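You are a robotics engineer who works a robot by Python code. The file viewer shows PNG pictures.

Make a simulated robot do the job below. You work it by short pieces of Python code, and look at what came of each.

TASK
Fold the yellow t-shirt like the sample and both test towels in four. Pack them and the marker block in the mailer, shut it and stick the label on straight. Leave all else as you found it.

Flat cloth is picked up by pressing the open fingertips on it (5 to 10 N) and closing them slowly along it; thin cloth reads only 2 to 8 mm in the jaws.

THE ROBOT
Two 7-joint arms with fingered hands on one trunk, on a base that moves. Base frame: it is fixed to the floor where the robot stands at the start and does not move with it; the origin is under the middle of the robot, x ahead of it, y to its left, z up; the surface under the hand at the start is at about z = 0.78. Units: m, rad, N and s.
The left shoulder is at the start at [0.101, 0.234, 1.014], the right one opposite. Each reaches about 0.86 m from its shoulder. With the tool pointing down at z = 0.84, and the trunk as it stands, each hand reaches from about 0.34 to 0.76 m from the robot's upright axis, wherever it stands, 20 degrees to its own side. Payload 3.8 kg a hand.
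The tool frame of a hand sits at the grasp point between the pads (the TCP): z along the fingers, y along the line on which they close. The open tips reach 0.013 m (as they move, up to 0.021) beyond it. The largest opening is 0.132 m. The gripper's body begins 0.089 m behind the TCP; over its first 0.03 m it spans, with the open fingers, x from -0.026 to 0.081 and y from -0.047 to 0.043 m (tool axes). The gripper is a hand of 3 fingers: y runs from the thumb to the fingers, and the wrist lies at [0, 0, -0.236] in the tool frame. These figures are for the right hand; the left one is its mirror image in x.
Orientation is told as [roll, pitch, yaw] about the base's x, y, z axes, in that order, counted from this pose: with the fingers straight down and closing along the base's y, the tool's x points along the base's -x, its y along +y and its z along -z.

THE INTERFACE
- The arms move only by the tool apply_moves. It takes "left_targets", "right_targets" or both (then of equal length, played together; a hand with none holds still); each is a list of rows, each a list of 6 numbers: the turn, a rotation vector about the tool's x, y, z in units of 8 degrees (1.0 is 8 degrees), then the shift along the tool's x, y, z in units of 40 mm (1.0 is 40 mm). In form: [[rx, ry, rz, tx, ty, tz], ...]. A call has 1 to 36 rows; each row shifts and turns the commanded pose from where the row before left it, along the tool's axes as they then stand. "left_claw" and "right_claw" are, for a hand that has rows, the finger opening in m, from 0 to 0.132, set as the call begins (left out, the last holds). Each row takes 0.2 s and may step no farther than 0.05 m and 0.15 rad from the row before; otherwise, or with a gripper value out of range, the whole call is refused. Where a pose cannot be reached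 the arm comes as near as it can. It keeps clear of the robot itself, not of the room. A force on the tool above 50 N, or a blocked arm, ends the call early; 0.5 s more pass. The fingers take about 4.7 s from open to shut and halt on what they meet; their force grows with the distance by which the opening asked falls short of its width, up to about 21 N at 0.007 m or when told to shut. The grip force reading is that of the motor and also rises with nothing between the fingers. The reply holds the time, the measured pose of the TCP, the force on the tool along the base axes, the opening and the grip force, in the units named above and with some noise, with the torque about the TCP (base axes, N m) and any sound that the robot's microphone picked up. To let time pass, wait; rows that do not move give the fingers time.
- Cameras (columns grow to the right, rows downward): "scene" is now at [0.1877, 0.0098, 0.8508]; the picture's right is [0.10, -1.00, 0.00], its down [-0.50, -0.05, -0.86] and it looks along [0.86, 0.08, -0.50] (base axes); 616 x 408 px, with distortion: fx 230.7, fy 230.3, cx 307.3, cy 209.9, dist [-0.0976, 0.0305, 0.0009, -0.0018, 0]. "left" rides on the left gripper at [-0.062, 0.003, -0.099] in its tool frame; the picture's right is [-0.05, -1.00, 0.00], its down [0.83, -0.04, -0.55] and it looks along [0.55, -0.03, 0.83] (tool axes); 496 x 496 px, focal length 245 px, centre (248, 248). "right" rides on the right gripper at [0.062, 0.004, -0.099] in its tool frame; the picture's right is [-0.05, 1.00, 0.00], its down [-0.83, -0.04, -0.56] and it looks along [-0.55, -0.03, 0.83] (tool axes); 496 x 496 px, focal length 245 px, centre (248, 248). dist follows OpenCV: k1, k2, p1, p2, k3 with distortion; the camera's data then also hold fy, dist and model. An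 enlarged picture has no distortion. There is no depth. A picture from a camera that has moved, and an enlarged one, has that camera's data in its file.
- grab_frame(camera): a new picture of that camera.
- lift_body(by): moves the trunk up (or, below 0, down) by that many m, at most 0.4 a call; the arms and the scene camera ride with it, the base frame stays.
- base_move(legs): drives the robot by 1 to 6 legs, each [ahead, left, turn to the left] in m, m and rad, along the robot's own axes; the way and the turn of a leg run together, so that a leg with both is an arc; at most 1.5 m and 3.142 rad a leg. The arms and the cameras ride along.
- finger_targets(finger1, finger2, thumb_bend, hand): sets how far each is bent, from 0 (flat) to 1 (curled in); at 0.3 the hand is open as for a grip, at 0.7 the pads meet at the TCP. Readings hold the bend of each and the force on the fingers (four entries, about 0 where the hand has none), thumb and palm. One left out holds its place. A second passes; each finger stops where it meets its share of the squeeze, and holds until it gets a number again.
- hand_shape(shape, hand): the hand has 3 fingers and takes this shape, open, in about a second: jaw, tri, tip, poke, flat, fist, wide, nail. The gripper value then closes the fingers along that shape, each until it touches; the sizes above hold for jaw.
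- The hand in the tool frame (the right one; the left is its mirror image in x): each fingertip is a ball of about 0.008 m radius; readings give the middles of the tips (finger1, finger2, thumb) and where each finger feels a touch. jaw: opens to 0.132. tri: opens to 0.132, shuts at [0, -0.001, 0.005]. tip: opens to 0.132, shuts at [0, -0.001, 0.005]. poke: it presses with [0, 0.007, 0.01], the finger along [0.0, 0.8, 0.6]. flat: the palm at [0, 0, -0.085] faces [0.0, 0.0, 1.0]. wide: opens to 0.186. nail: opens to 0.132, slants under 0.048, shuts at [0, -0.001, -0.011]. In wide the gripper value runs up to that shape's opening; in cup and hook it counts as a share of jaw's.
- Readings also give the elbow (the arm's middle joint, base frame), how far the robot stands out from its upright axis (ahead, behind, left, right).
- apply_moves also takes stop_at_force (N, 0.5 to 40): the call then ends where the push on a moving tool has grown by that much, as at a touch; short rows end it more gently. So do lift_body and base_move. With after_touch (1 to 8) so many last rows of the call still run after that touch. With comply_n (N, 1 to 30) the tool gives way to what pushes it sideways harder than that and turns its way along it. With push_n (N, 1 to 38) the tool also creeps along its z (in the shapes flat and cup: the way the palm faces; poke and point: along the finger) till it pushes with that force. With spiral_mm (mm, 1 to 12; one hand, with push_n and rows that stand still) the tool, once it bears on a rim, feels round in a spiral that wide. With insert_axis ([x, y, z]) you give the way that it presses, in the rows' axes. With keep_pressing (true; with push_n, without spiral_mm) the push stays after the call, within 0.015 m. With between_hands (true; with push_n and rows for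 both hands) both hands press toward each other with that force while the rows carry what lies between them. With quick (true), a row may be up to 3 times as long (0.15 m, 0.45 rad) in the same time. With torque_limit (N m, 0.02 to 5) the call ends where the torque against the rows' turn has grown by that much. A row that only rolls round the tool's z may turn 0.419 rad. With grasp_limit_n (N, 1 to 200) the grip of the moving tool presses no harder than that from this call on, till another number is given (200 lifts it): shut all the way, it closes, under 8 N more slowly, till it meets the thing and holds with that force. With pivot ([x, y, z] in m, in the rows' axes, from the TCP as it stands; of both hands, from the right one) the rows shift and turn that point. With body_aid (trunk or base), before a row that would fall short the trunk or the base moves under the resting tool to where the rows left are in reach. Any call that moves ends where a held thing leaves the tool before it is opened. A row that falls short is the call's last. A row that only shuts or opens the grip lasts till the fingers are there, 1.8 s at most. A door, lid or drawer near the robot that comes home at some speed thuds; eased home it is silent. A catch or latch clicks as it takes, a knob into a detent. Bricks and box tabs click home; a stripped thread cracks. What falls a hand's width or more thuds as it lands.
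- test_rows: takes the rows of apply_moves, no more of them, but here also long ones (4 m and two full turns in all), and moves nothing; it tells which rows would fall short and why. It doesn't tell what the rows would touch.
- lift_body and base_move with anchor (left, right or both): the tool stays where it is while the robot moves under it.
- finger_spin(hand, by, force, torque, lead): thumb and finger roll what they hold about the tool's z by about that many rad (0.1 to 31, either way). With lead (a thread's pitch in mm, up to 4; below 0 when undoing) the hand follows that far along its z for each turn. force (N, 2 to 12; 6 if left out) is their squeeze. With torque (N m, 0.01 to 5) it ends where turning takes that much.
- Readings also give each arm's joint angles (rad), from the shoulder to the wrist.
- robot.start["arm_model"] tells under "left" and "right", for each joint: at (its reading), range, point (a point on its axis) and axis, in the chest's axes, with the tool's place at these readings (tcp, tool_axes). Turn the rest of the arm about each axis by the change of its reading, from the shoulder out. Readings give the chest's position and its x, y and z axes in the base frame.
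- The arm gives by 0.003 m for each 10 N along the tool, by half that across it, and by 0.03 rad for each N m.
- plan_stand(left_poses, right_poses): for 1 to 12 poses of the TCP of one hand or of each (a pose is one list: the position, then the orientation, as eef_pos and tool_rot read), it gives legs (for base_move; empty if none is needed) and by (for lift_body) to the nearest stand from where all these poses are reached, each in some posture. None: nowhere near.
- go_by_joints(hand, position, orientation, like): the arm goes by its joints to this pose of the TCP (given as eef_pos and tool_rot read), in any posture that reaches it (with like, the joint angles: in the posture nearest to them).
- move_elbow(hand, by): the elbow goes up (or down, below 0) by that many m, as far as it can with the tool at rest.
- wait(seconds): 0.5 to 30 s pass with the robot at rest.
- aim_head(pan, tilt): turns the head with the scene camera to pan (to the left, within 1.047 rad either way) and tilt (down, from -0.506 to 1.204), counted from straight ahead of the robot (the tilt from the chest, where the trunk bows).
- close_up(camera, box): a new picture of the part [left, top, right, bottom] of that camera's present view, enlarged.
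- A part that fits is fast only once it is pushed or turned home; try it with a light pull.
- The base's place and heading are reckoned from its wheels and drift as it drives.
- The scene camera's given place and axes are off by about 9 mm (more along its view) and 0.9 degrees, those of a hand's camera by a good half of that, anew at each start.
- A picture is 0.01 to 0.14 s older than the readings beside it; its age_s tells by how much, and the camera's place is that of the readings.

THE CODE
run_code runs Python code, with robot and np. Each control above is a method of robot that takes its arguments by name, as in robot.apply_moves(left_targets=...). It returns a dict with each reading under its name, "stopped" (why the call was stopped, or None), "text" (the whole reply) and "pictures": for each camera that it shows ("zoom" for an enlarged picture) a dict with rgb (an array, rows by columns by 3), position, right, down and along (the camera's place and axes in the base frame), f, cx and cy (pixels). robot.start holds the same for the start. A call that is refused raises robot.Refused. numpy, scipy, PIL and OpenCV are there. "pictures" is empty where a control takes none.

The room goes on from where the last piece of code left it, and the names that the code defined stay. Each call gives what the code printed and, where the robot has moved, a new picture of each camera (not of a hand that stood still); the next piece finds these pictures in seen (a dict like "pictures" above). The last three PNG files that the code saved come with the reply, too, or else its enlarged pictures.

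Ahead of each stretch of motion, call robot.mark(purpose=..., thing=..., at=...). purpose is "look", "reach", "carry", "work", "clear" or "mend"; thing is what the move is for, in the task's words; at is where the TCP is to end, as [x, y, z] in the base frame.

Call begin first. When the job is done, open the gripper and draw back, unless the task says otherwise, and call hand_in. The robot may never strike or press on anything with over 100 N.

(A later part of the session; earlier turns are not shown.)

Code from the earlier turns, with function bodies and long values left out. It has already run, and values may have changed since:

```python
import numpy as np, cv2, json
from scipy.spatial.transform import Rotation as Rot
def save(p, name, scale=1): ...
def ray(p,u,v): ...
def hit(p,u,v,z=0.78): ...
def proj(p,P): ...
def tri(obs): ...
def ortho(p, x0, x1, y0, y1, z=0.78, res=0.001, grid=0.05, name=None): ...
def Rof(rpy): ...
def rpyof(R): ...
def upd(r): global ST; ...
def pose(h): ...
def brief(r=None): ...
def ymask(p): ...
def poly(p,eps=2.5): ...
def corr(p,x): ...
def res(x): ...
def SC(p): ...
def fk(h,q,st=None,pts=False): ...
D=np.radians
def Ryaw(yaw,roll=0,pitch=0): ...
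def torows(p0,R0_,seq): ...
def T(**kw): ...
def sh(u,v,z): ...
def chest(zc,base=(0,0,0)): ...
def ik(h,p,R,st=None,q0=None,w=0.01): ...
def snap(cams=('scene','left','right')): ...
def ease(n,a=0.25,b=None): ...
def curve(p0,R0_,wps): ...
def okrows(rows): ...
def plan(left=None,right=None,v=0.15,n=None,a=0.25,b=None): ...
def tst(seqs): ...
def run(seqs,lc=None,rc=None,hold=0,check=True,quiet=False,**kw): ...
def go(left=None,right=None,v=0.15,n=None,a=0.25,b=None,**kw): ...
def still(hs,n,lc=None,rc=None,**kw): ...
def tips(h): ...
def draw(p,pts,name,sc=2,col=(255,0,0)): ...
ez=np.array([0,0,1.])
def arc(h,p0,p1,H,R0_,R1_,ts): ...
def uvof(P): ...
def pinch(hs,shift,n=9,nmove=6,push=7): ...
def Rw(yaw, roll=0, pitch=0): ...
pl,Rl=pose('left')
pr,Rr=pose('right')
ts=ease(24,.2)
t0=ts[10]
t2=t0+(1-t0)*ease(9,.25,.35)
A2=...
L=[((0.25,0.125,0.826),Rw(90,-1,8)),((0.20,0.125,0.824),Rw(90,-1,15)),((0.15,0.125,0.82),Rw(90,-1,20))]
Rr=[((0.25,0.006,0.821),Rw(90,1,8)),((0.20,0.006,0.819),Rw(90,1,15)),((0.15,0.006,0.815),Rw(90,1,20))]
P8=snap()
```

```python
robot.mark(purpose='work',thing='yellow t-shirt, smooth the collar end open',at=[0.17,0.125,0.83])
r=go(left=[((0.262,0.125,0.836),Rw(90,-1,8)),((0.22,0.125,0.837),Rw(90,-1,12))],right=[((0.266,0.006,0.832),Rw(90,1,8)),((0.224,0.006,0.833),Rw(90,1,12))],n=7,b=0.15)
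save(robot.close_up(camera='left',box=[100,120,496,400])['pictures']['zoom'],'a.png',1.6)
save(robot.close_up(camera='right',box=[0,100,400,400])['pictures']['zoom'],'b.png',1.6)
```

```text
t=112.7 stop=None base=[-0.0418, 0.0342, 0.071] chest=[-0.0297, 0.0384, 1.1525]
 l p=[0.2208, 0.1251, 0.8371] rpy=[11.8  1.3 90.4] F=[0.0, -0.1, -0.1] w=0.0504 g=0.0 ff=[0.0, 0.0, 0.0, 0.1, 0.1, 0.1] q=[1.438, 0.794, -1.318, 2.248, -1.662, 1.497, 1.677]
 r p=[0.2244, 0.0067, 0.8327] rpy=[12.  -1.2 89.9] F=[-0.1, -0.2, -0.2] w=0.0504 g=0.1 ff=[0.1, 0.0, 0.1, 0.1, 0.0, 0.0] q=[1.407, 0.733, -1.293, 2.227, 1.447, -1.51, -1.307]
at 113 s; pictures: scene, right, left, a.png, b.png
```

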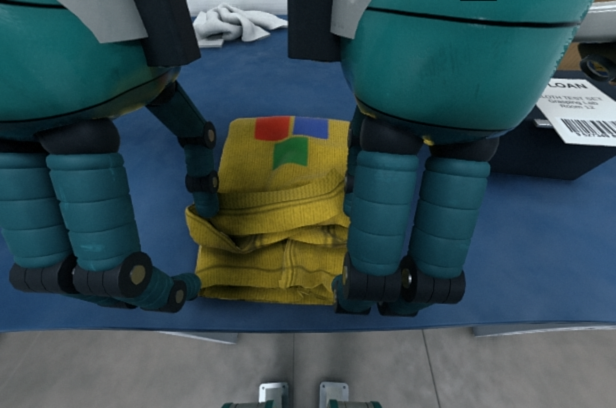

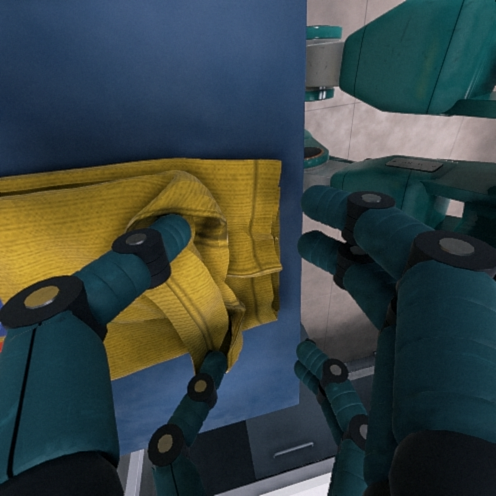

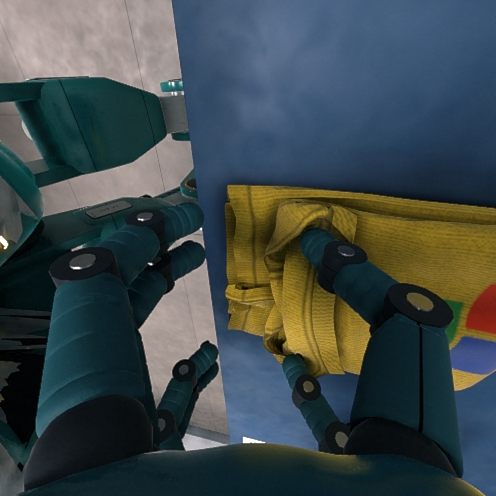

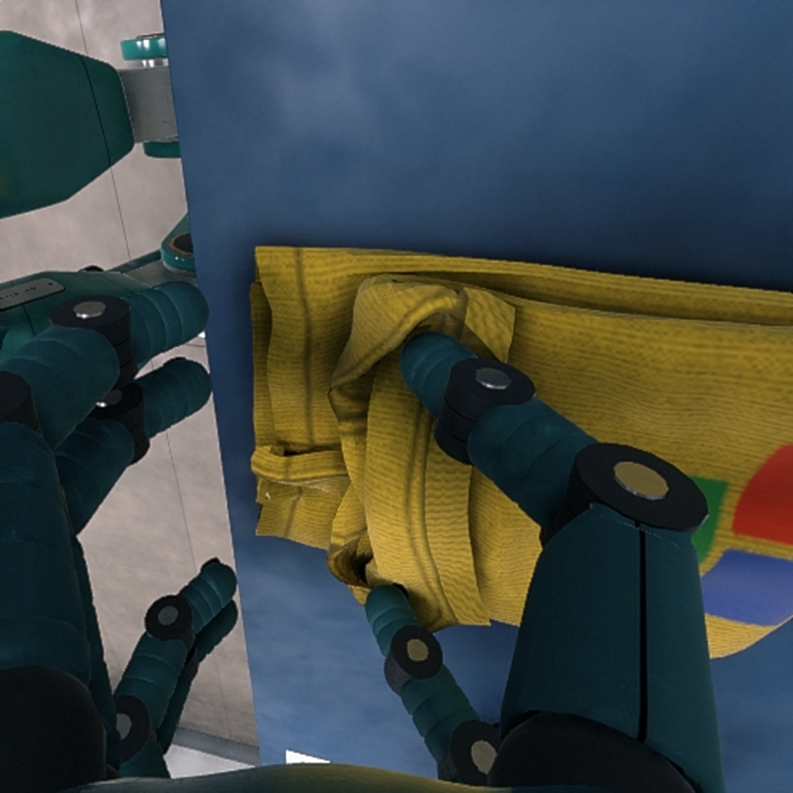

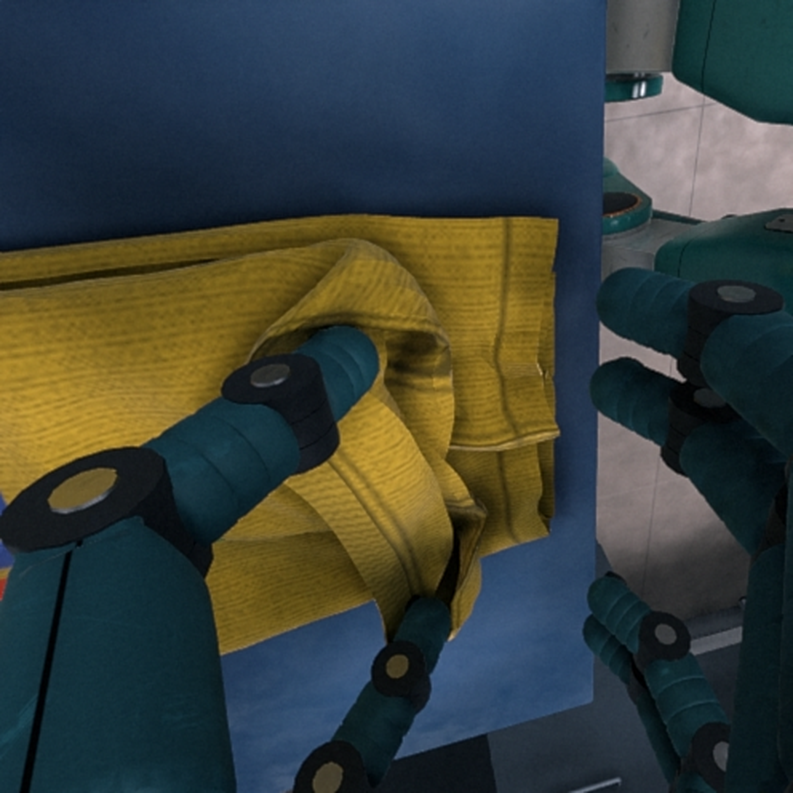

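```python
r=go(left=[((0.19,0.125,0.835),Rw(90,-1,16)),((0.148,0.125,0.832),Rw(90,-1,20))],right=[((0.194,0.006,0.831),Rw(90,1,16)),((0.15,0.006,0.828),Rw(90,1,20))],n=8,a=0.15)
save(robot.close_up(camera='left',box=[200,120,496,400])['pictures']['zoom'],'a.png',1.6)
save(robot.close_up(camera='right',box=[0,100,300,400])['pictures']['zoom'],'b.png',1.6)
```

```text
t=114.7 stop=None base=[-0.0418, 0.0342, 0.071] chest=[-0.029, 0.0383, 1.1519]
 l p=[0.1476, 0.1249, 0.8327] rpy=[20.4  0.5 90.1] F=[-0.1, -0.3, -0.3] w=0.0504 g=0.1 ff=[0.0, 0.0, 0.0, 0.1, 0.0, 0.0] q=[1.393, 0.757, -1.356, 2.346, -1.599, 1.484, 1.791]
 r p=[0.1505, 0.0058, 0.828] rpy=[19.9 -0.7 89.8] F=[0.0, 0.0, 0.0] w=0.0497 g=0.1 ff=[0.0, 0.0, 0.1, 0.1, 0.0, 0.0] q=[1.346, 0.675, -1.321, 2.323, 1.482, -1.494, -1.175]
at 115 s; pictures: scene, right, left, a.png, b.png
```

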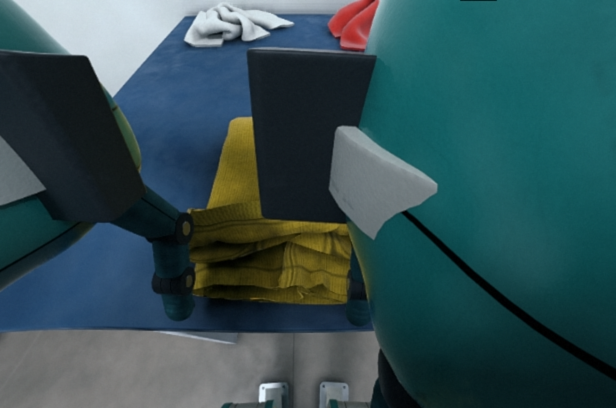

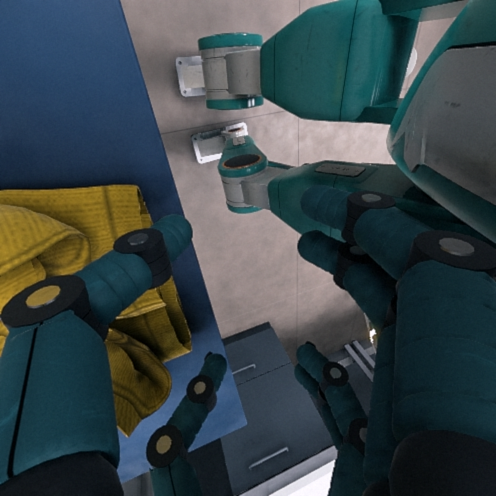

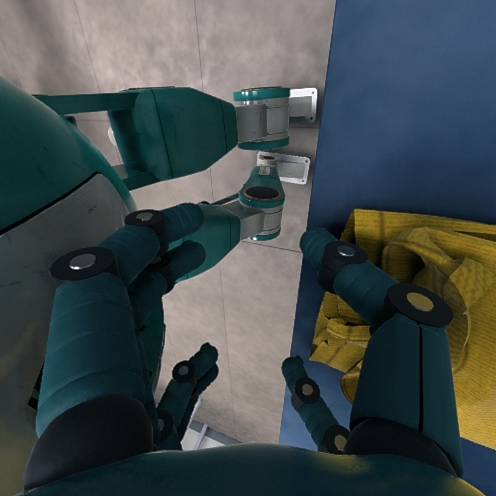

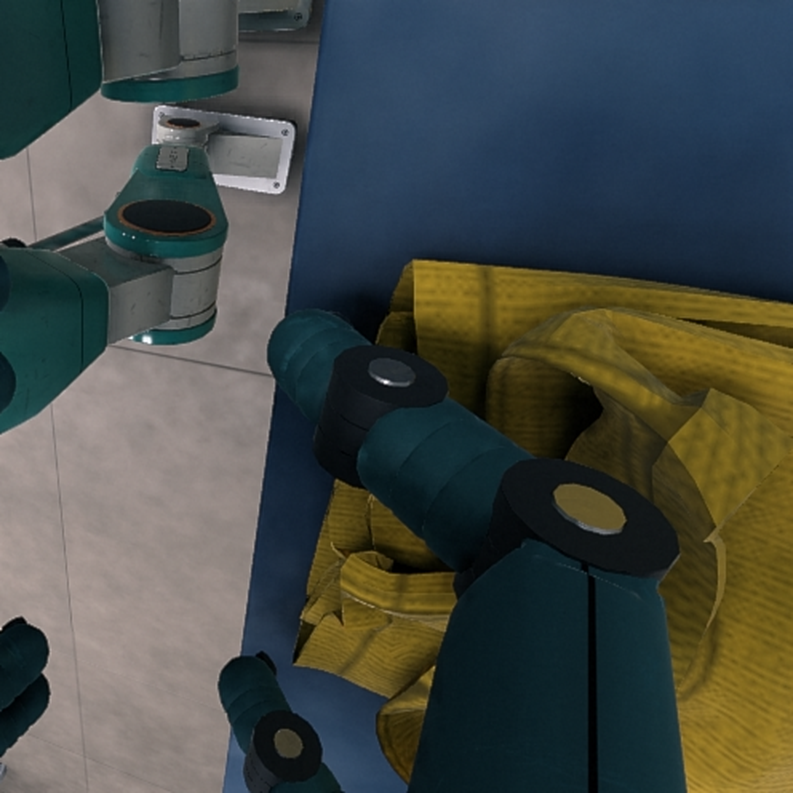

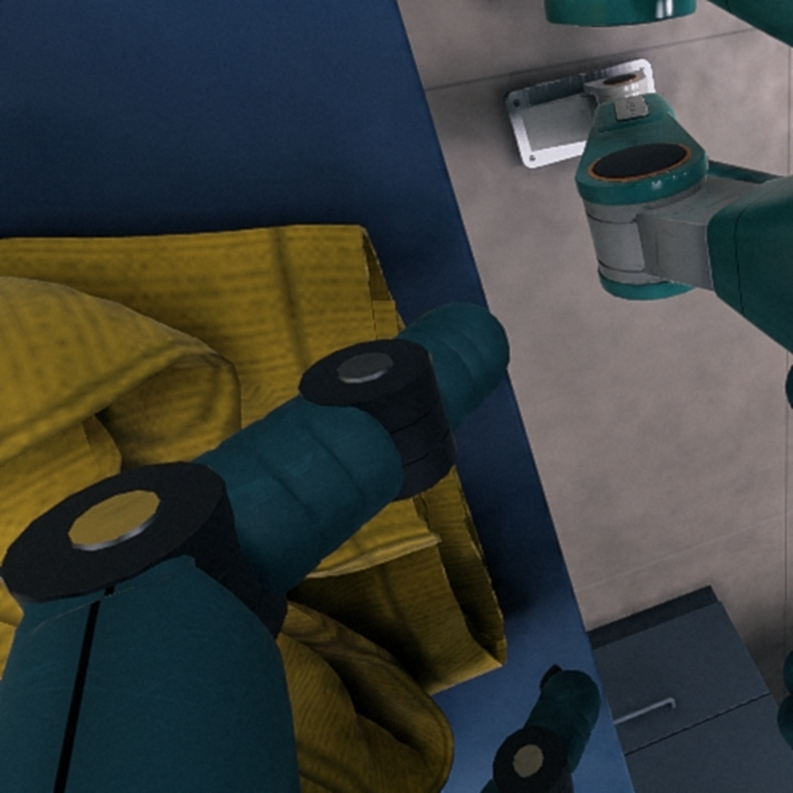

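```python
robot.mark(purpose='mend',thing='yellow t-shirt, curled collar',at=[0.27,0.12,0.86])
r=go(left=[((0.16,0.125,0.862),Rw(90,-1,18)),((0.22,0.123,0.872),Rw(90,-1,14)),((0.268,0.122,0.862),Rw(90,-1,12))],right=[((0.162,0.006,0.858),Rw(90,1,18)),((0.22,0.008,0.868),Rw(90,1,14)),((0.27,0.008,0.858),Rw(90,1,12))],n=9,lc=0.03,rc=0.03)
P9=snap()
save(robot.close_up(camera='left',box=[100,120,450,400])['pictures']['zoom'],'a.png',1.6)
save(robot.close_up(camera='right',box=[50,100,400,400])['pictures']['zoom'],'b.png',1.6)
save(robot.close_up(camera='scene',box=[160,100,420,320])['pictures']['zoom'],'c.png',1.6)
```

```text
t=117.1 stop=None base=[-0.0418, 0.0342, 0.071] chest=[-0.029, 0.0385, 1.1519]
 l p=[0.2681, 0.1226, 0.8622] rpy=[11.8  1.2 90.4] F=[-0.2, 0.2, 0.0] w=0.0307 g=0.0 ff=[0.1, 0.0, 0.1, 0.0, 0.1, 0.0] q=[1.501, 0.798, -1.255, 2.108, -1.559, 1.539, 1.55]
 r p=[0.2694, 0.0072, 0.8578] rpy=[12.4 -1.2 89.4] F=[0.0, -0.1, -0.4] w=0.0305 g=0.0 ff=[0.1, 0.0, 0.0, 0.0, 0.1, 0.1] q=[1.454, 0.766, -1.216, 2.114, 1.553, -1.55, -1.435]
at 117 s; pictures: scene, right, left, a.png, b.png, c.png
```

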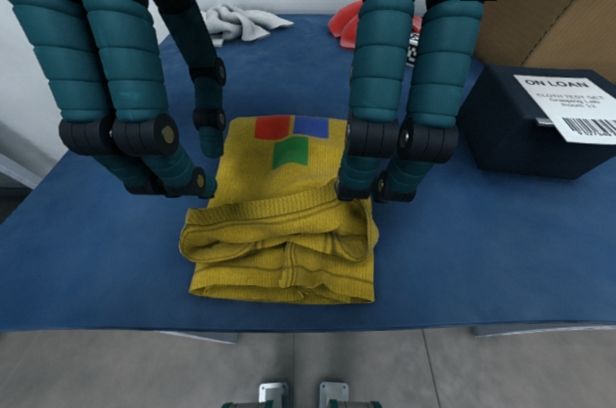

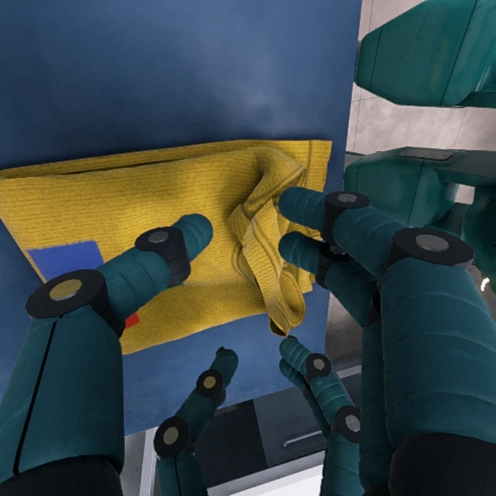

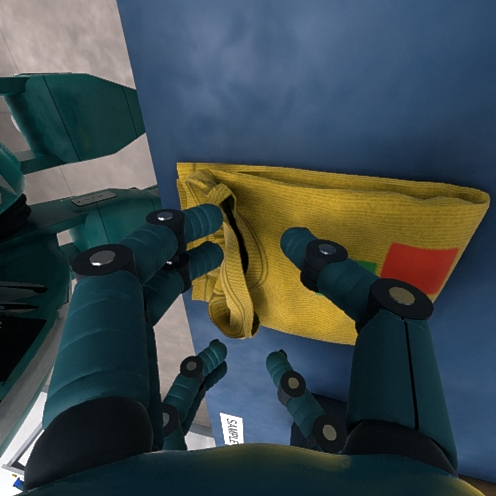

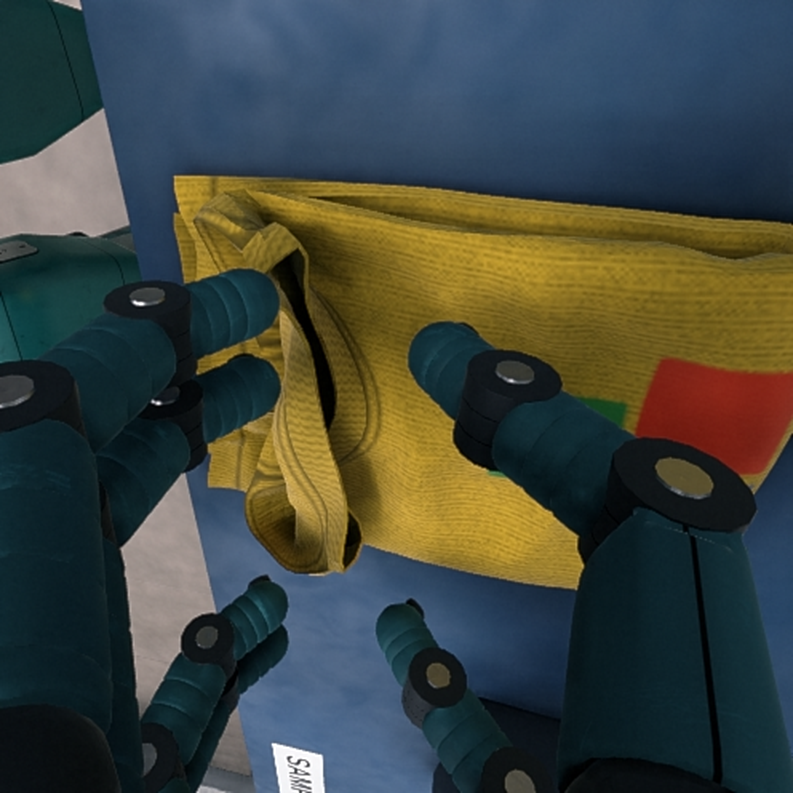

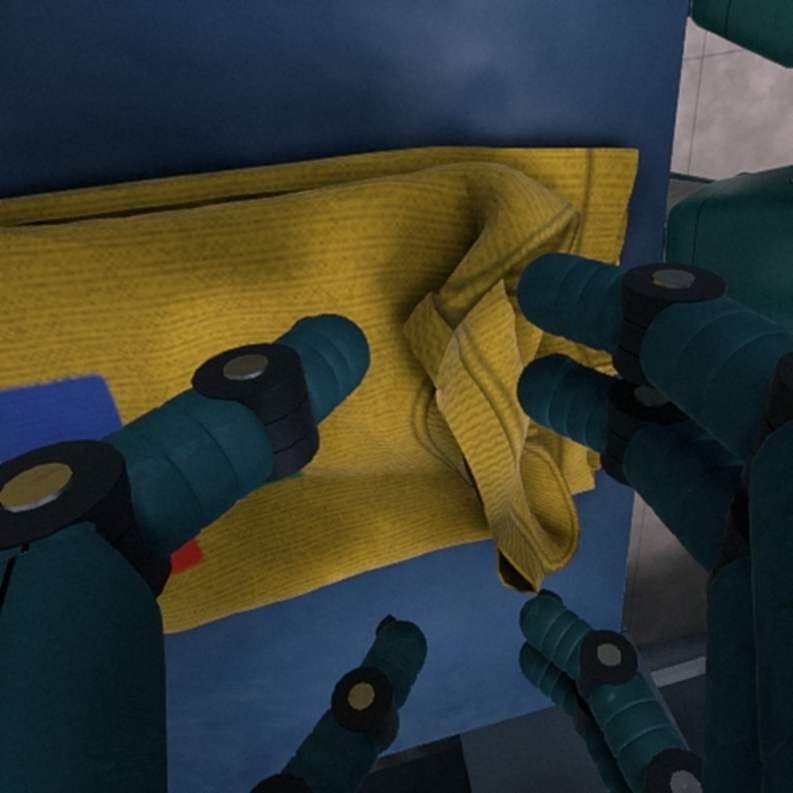

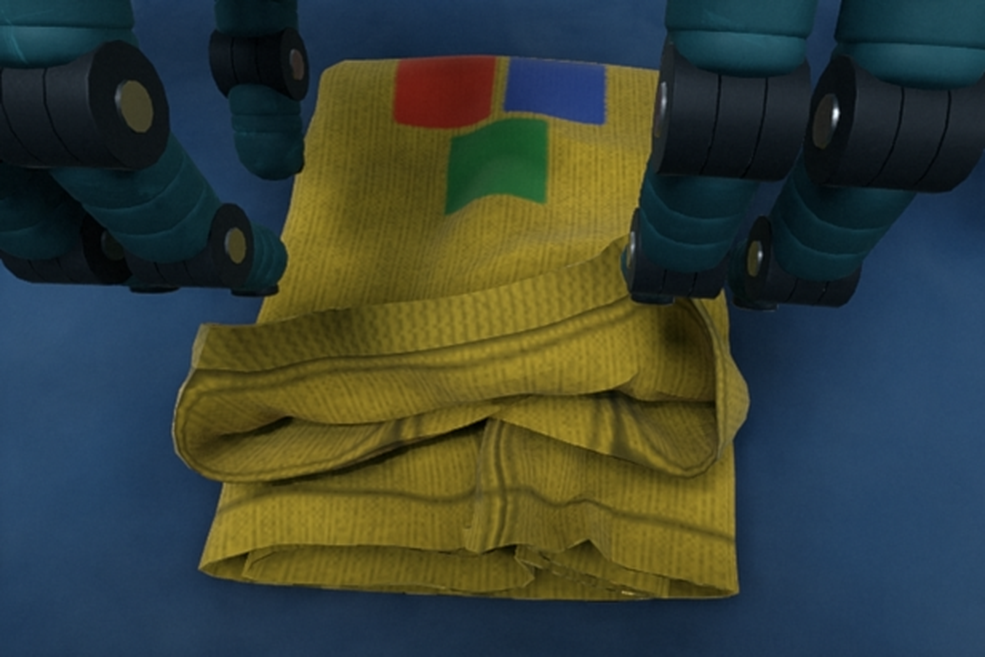

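```python
Z={}
def zoom(c,box,nm=None,sc=1.6):
    z=robot.close_up(camera=c,box=box)['pictures']['zoom']
    if c=='scene': z=SC(z)
    z['sc']=sc
    if nm: save(z,nm,sc)
    return z
def zo(z,u,v): return (z,(u+.5)/z['sc']-.5,(v+.5)/z['sc']-.5)
zl=zoom('left',[100,120,450,400]);zr=zoom('right',[50,100,400,400]);zc=zoom('scene',[160,100,420,320])
print('left tip',tri([zo(zl,272,224),zo(zr,497,577),zo(zc,203,325)]))
print('right tip',tri([zo(zl,358,528),zo(zr,403,330),zo(zc,628,238)]))
print('red near-left',tri([zo(zl,660,358),zo(zc,395,120)]))
print('blue near-right',tri([zo(zr,105,378),zo(zc,606,121)]))
print('green near',tri([zo(zl,490,476),zo(zc,546,203)]),tri([zo(zr,303,476),zo(zc,445,214)]))
print('hem L',tri([zo(zl,175,177),zo(zc,199,570)]),'hem R',tri([zo(zr,638,150),zo(zc,739,594)]))
```

```text
left tip (array([0.2453, 0.1349, 0.8221]), [8.323631652887562, 6.828998248177286, 6.508537973991594])
right tip (array([0.2765, 0.0185, 0.8234]), [6.593321983511409, 10.907180312102808, 13.59238032588644])
red near-left (array([0.3516, 0.1054, 0.8098]), [2.484742059589197, 1.8122269830703182])
blue near-right (array([0.3591, 0.0251, 0.8053]), [2.262086150751004, 1.6304345716862352])
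green near (array([0.3165, 0.0457, 0.8059]), [2.9499078476907528, 2.919061575345478]) (array([0.3154, 0.0829, 0.7959]), [1.661122428215932, 1.6493866846637164])
hem L (array([0.1929, 0.133 , 0.7843]), [8.253511262567873, 10.641304475035783]) hem R (array([ 0.1916, -0.0147,  0.7845]), [3.272135190582691, 3.6354933261342484])
at 117 s; pictures: 246_zoom.png, 247_zoom.png, 248_zoom.png
```

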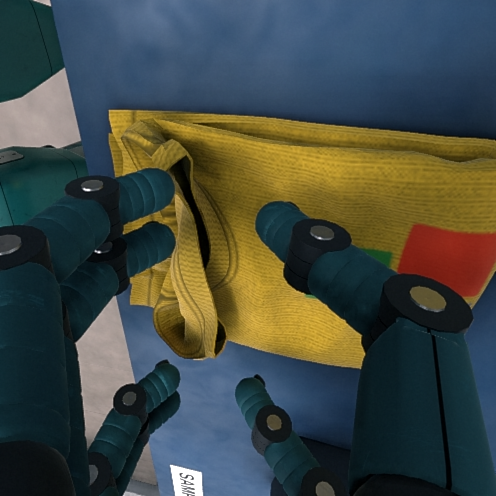

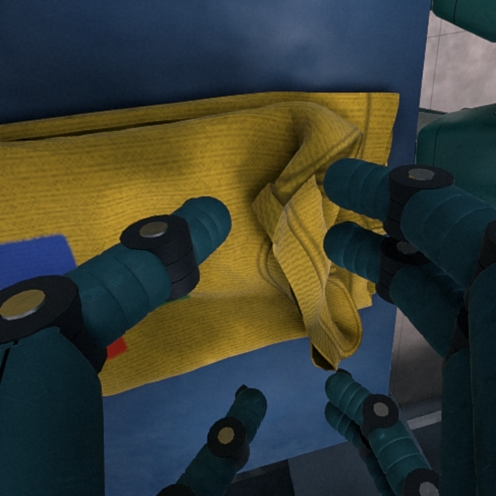

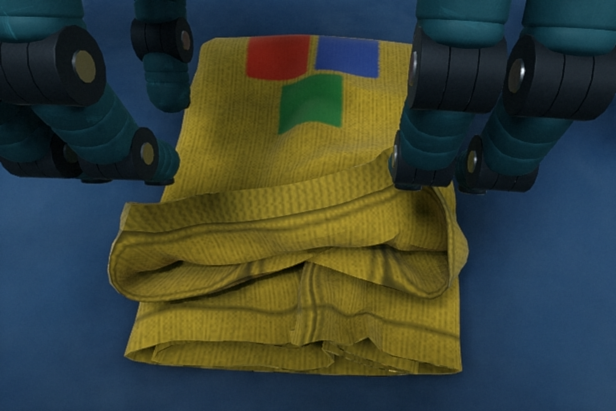

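```python
r=go(left=[((0.255,0.122,0.845),Rw(90,-4,23)),((0.238,0.122,0.835),Rw(90,-4,25)),((0.215,0.122,0.834),Rw(90,-4,25)),((0.195,0.122,0.833),Rw(90,-4,25))],right=[((0.277,0.017,0.84),Rw(90,4,23)),((0.267,0.017,0.8305),Rw(90,4,25)),((0.24,0.017,0.8295),Rw(90,4,25)),((0.205,0.017,0.829),Rw(90,4,25))],n=11,lc=0.04,rc=0.04,b=0.15)
zl=zoom('left',[150,120,450,400],'a.png');zr=zoom('right',[50,100,350,400],'b.png')
```

```text
t=119.8 stop=None base=[-0.0418, 0.0341, 0.071] chest=[-0.0292, 0.0384, 1.1523]
 l p=[0.1946, 0.122, 0.8331] rpy=[25.   3.7 91.5] F=[-0.3, -0.2, -0.2] w=0.0402 g=0.1 ff=[0.1, 0.0, 0.0, 0.0, 0.1, 0.0] q=[1.374, 0.798, -1.293, 2.155, -1.471, 1.468, 1.552]
 r p=[0.2052, 0.0171, 0.8285] rpy=[24.9 -3.6 88.6] F=[0.5, -0.1, -0.2] w=0.0391 g=0.1 ff=[0.0, 0.0, 0.1, 0.0, 0.0, 0.1] q=[1.332, 0.724, -1.246, 2.114, 1.621, -1.466, -1.443]
at 120 s; pictures: scene, right, left, a.png, b.png
```

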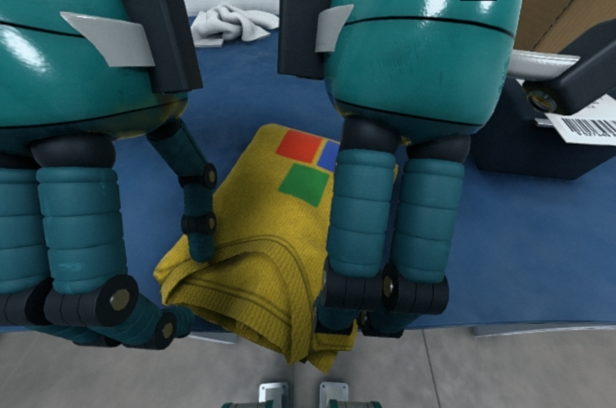

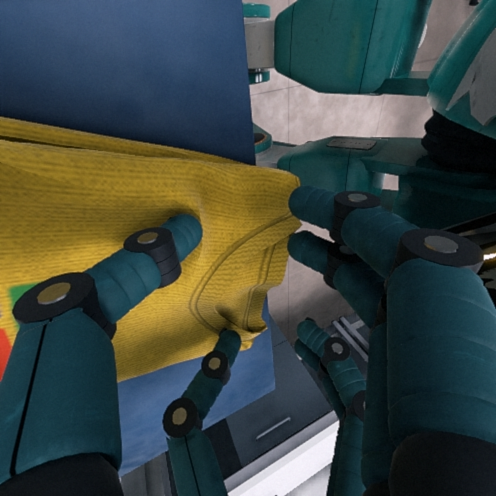

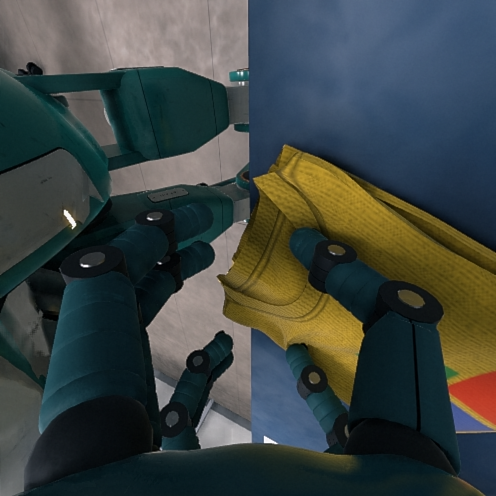

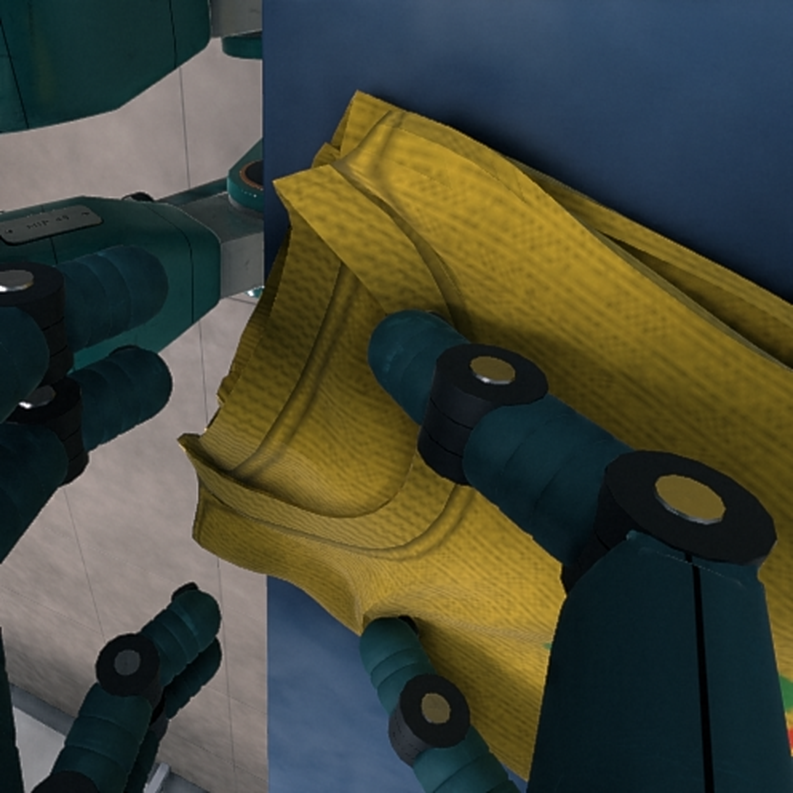

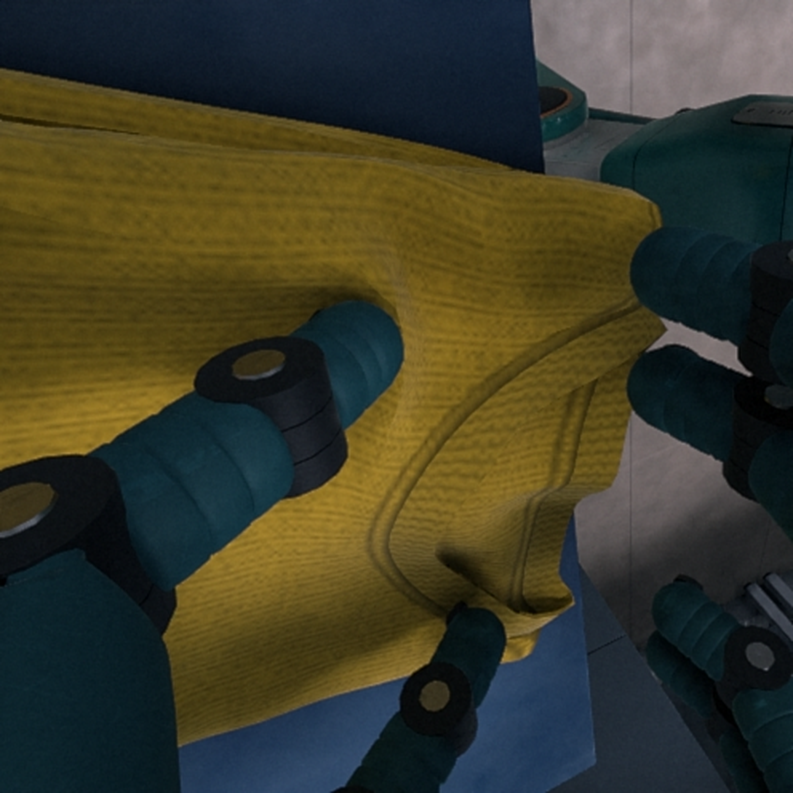

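```python
P10=snap()
ortho(SC(P10['scene']),0.08,0.5,-0.15,0.25,z=0.795,res=0.0007,name='a.png');
def rigid(p,R,c0,c1,ang):
    Q=Rot.from_euler('z',D(ang)).as_matrix();c0=np.array([c0[0],c0[1],0]);c1=np.array([c1[0],c1[1],0])
    return Q@(p-c0)+c1,Q@R
pl,Rl=pose('left');pr,Rr=pose('right');pl=pl-ez*.008;pr=pr-ez*.003
c0=np.array([0.268,0.035]);c1=np.array([0.29,0.03])
sq={'left':[],'right':[]}
for t in ease(16):
    c=c0+(c1-c0)*t+np.array([0.022,0])*np.sin(np.pi*t)
    sq['left'].append(rigid(pl,Rl,c0,c,-64*t));sq['right'].append(rigid(pr,Rr,c0,c,-64*t))
print(tst(sq),sq['left'][-1][0],sq['right'][-1][0])
```

```text
['every row is in reach'] [0.336  0.1341 0.8251] [0.2464 0.0786 0.8255]
at 120 s; pictures: scene, a.png
```

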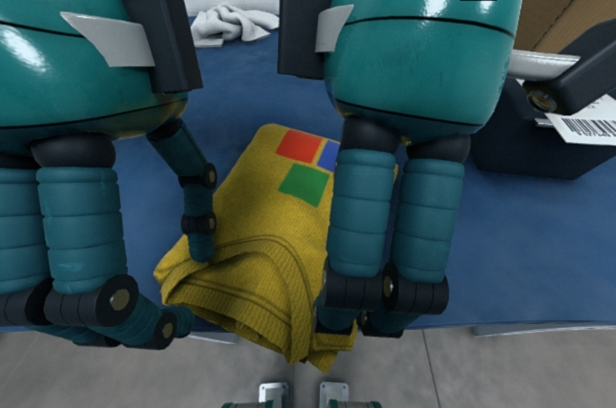

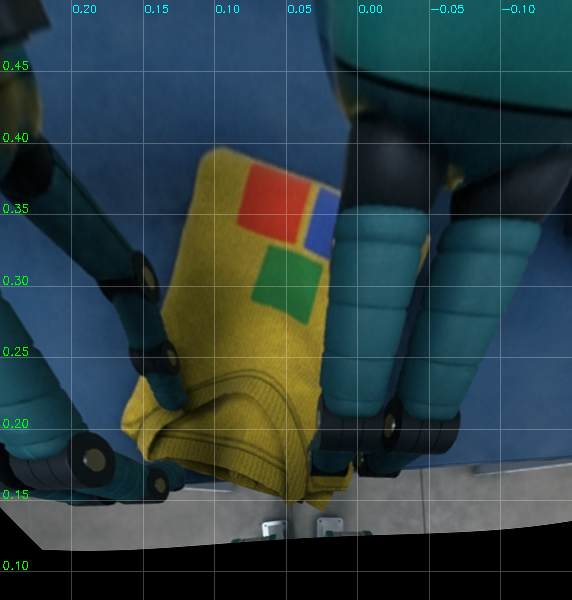

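```python
c0=np.array([0.27,0.058]);c1=np.array([0.285,0.04])
sq={'left':[(pl+ez*.003,Rl),(pl,Rl)],'right':[(pr+ez*.001,Rr),(pr,Rr)]}
for t in ease(18):
    c=c0+(c1-c0)*t+np.array([0.03,0])*np.sin(np.pi*t**0.7)
    sq['left'].append(rigid(pl,Rl,c0,c,-68*t));sq['right'].append(rigid(pr,Rr,c0,c,-68*t))
robot.mark(purpose='mend',thing='yellow t-shirt, slide it in from the edge',at=list(sq['right'][-1][0]))
r=run({h:s[:10] for h,s in sq.items()})
```

```text
t=122.6 stop=None base=[-0.0418, 0.0341, 0.071] chest=[-0.0293, 0.0382, 1.1523]
 l p=[0.272, 0.1428, 0.8246] rpy=[25.4  3.8 62. ] F=[-0.3, -0.2, 0.1] w=0.0402 g=0.1 ff=[0.0, 0.0, 0.1, 0.0, 0.1, 0.0] q=[1.478, 0.679, -1.339, 1.831, -1.452, 1.681, 0.897]
 r p=[0.2296, 0.0458, 0.826] rpy=[24.8 -3.5 59. ] F=[0.0, -0.3, -0.1] w=0.0391 g=0.1 ff=[0.0, 0.0, 0.1, 0.1, 0.1, 0.0] q=[1.267, 0.761, -1.19, 2.135, 1.499, -1.325, -0.991]
at 123 s; pictures: scene, right, left
```

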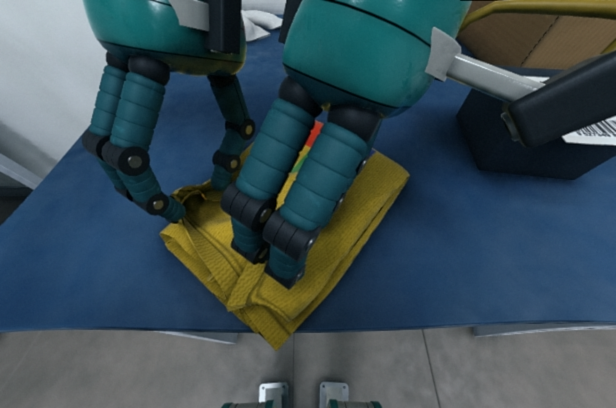

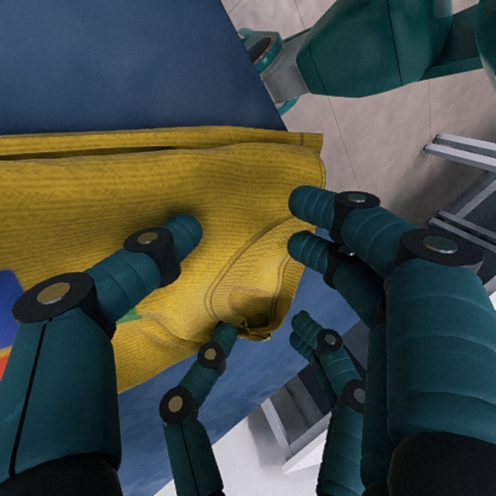

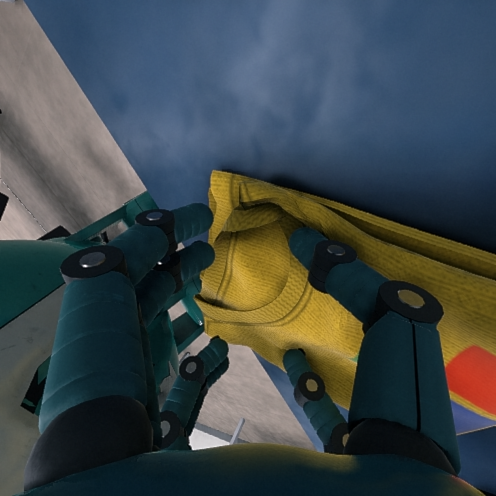

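```python
zl=zoom('left',[170,120,470,400],'a.png');zc=zoom('scene',[140,130,430,360],'b.png')
ortho(SC(seen['scene']),0.08,0.5,-0.15,0.25,z=0.79,res=0.0007,name='c.png');print(tips('left'),tips('right'))
```

```text
[[0.2537 0.1668 0.8317]
 [0.2423 0.1451 0.8334]
 [0.2932 0.1303 0.8088]] [[0.1996 0.0495 0.833 ]
 [0.2123 0.0699 0.8343]
 [0.2511 0.0343 0.8096]]
at 123 s; pictures: a.png, b.png, c.png
```

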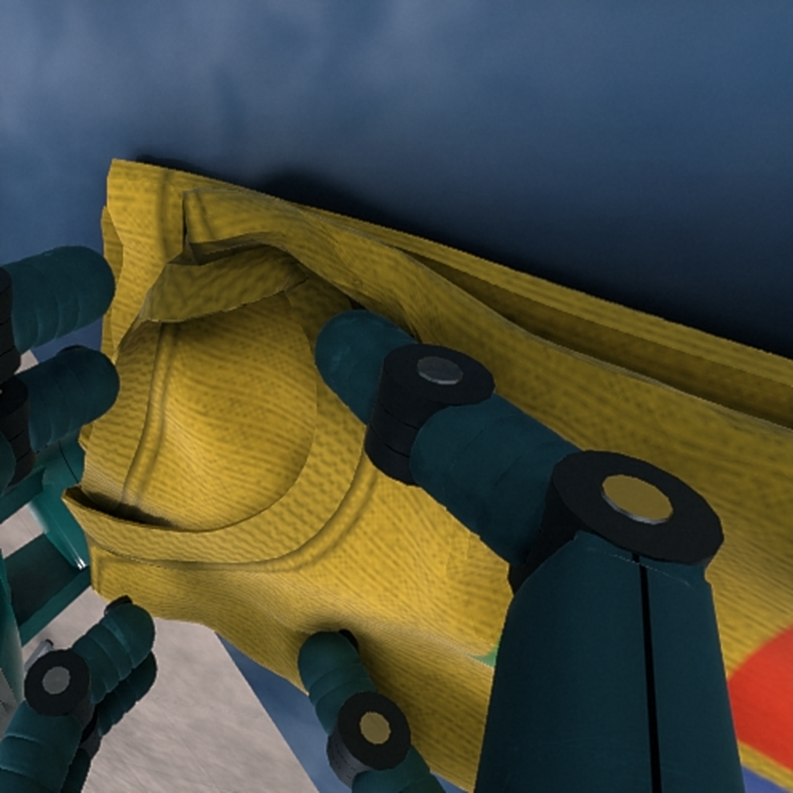

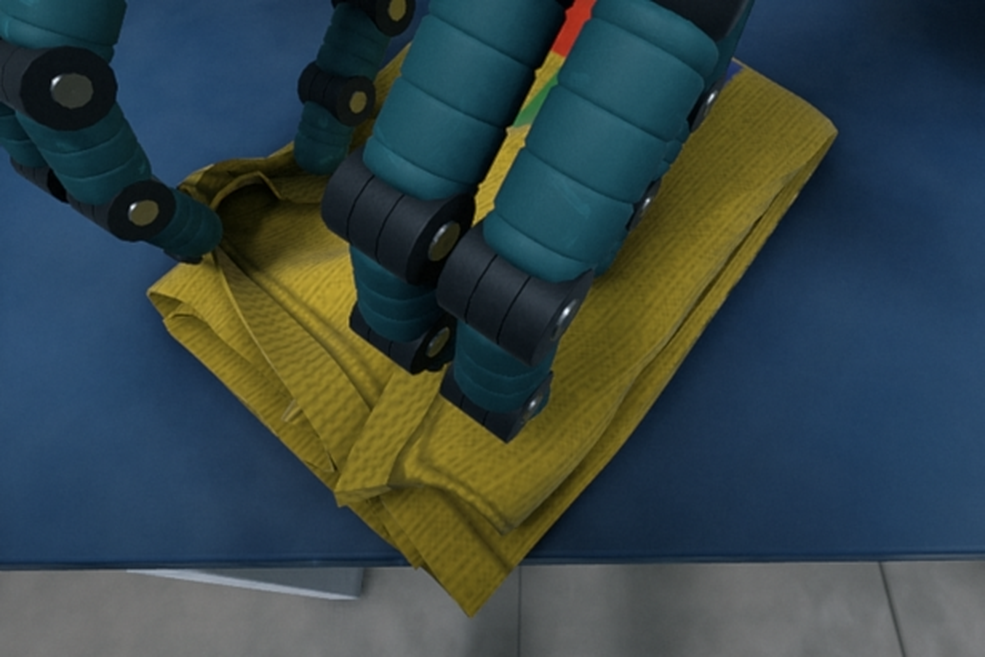

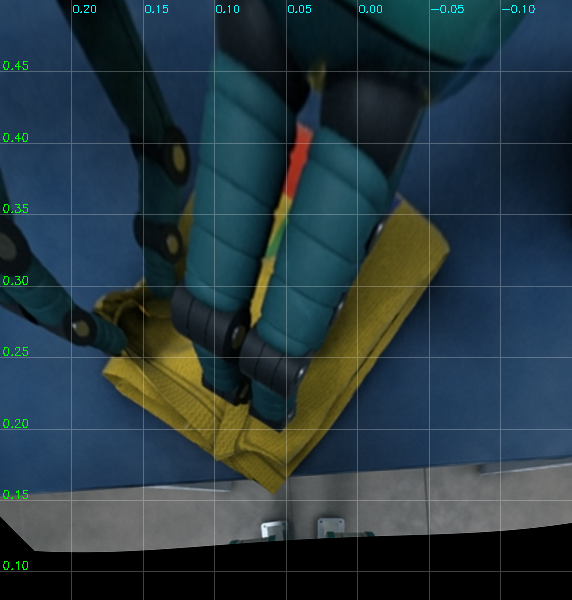

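```python
pr,Rr=pose('right');pl,Rl=pose('left')
r=run({'right':[(pr-ez*.003*(i+1),Rr) for i in range(6)]},stop_at_force=1.5,check=False)
r=go(left=[(pl+np.array([-0.018,0.009,0]),None)],n=4)
zl=zoom('left',[170,120,470,400],'a.png');zc=zoom('scene',[140,130,430,360],'b.png')
```

```text
t=124.3 stop=stopped in row 6 (right hand): the force on the tool changed by as much as was asked; the commanded pose now lies on the row's line, as far along as the tool got base=[-0.0418, 0.0342, 0.071] chest=[-0.0293, 0.0384, 1.1523]
 l p=[0.2718, 0.1428, 0.8245] rpy=[25.3  3.7 62.1] F=[-0.3, 0.0, 0.2] w=0.0402 g=0.1 ff=[0.0, 0.0, 0.0, 0.1, 0.0, 0.1] q=[1.478, 0.679, -1.339, 1.833, -1.454, 1.679, 0.899]
 r p=[0.2299, 0.046, 0.8142] rpy=[24.8 -3.5 59.1] F=[-0.2, -0.2, 0.9] w=0.0399 g=0.0 ff=[0.0, 0.1, 0.0, 0.0, 0.0, 0.0] q=[1.25, 0.754, -1.206, 2.117, 1.477, -1.314, -1.009]
t=125.6 stop=None base=[-0.0418, 0.0342, 0.071] chest=[-0.0294, 0.0384, 1.1523]
 l p=[0.2539, 0.1523, 0.8251] rpy=[25.2  3.7 62.2] F=[-0.2, -0.3, 0.2] w=0.0402 g=0.1 ff=[0.0, 0.1, 0.1, 0.0, 0.1, 0.1] q=[1.459, 0.717, -1.34, 1.918, -1.461, 1.667, 0.942]
 r p=[0.2299, 0.046, 0.8144] rpy=[24.8 -3.5 59.1] F=[-0.3, -0.3, 1.2] w=0.0392 g=0.0 ff=[0.0, 0.0, 0.0, 0.1, 0.0, 0.1] q=[1.25, 0.754, -1.204, 2.117, 1.477, -1.314, -1.011]
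at 126 s; pictures: scene, right, left, a.png, b.png
```

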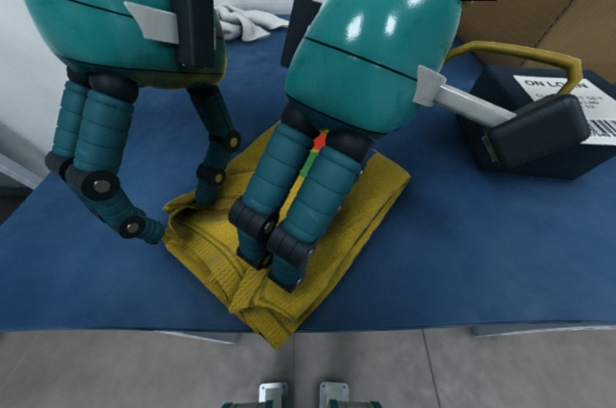

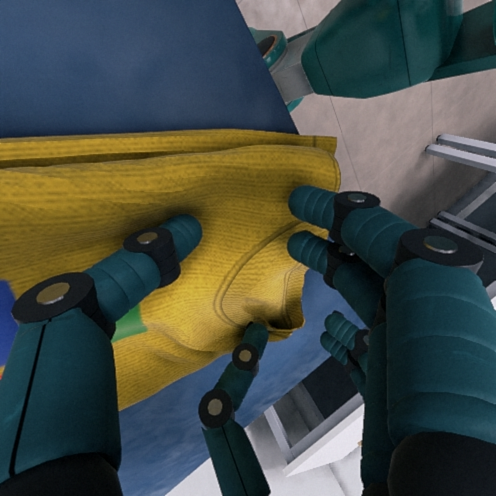

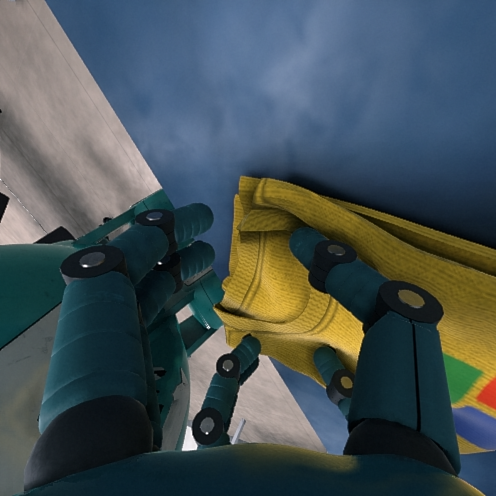

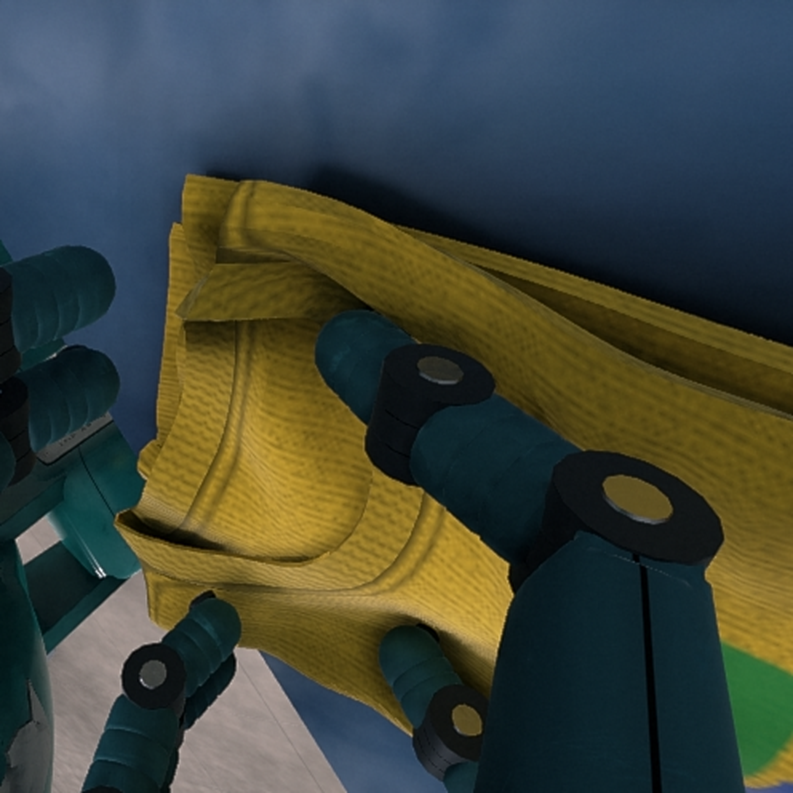

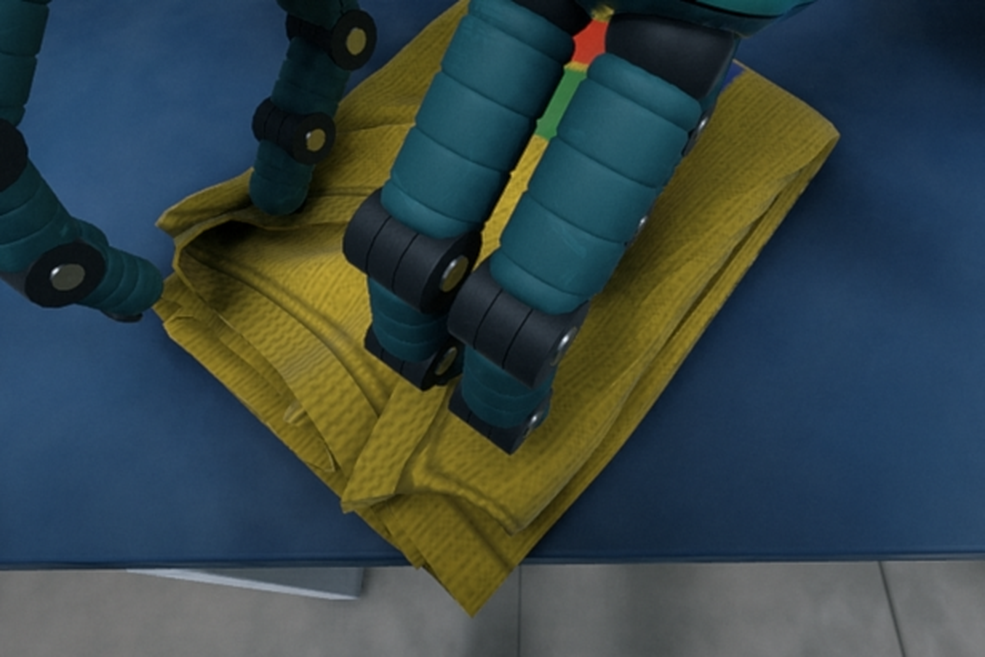

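```python
pl,Rl=pose('left')
r=go(left=[(pl+np.array([-0.009,0.007,-0.001]),None)],n=2,quiet=True)
pl,Rl=pose('left')
r=run({'left':[(pl-ez*.003*(i+1),Rl) for i in range(6)]},stop_at_force=1.3,check=False)
pl,Rl=pose('left');pr,Rr=pose('right')
c0=np.array([0.283,0.06]);c1=np.array([0.285,0.04]);sq={'left':[],'right':[]}
for t in ease(14):
    c=c0+(c1-c0)*t+np.array([0.015,0])*np.sin(np.pi*t**0.7)
    sq['left'].append(rigid(pl,Rl,c0,c,-49*t));sq['right'].append(rigid(pr,Rr,c0,c,-49*t))
r=run(sq)
ortho(SC(snap(['scene'])['scene']),0.1,0.5,-0.15,0.25,z=0.79,res=0.0007,name='c.png');
```

```text
t=127.7 stop=stopped in row 4 (left hand): the force on the tool changed by as much as was asked; the commanded pose now lies on the row's line, as far along as the tool got base=[-0.0418, 0.0342, 0.071] chest=[-0.0294, 0.0384, 1.1523]
 l p=[0.245, 0.1586, 0.818] rpy=[25.3  3.7 62.1] F=[-0.2, -0.3, 1.0] w=0.0395 g=0.0 ff=[0.1, 0.0, 0.0, 0.0, 0.0, 0.0] q=[1.438, 0.737, -1.351, 1.951, -1.48, 1.653, 0.951]
 r p=[0.2298, 0.046, 0.8147] rpy=[24.8 -3.5 59.1] F=[-0.3, -0.2, 1.3] w=0.0386 g=0.0 ff=[0.1, 0.0, 0.0, 0.0, 0.0, 0.0] q=[1.25, 0.754, -1.204, 2.117, 1.478, -1.314, -1.009]
t=130.8 stop=None base=[-0.0418, 0.0342, 0.071] chest=[-0.0292, 0.0383, 1.1521]
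 l p=[0.3346, 0.1336, 0.8183] rpy=[25.6  3.6 13.3] F=[-0.2, 0.6, 1.3] w=0.0393 g=0.0 ff=[0.0, 0.0, 0.1, 0.0, 0.0, 0.1] q=[1.656, 0.489, -1.515, 1.663, -1.618, 1.754, 0.12]
 r p=[0.2402, 0.071, 0.8142] rpy=[24.7 -3.6  9.9] F=[0.4, -0.3, 1.2] w=0.0396 g=0.0 ff=[0.1, 0.0, 0.1, 0.0, 0.0, 0.0] q=[1.094, 0.726, -1.15, 2.323, 0.974, -1.326, 0.012]
at 131 s; pictures: scene, right, left, c.png
```

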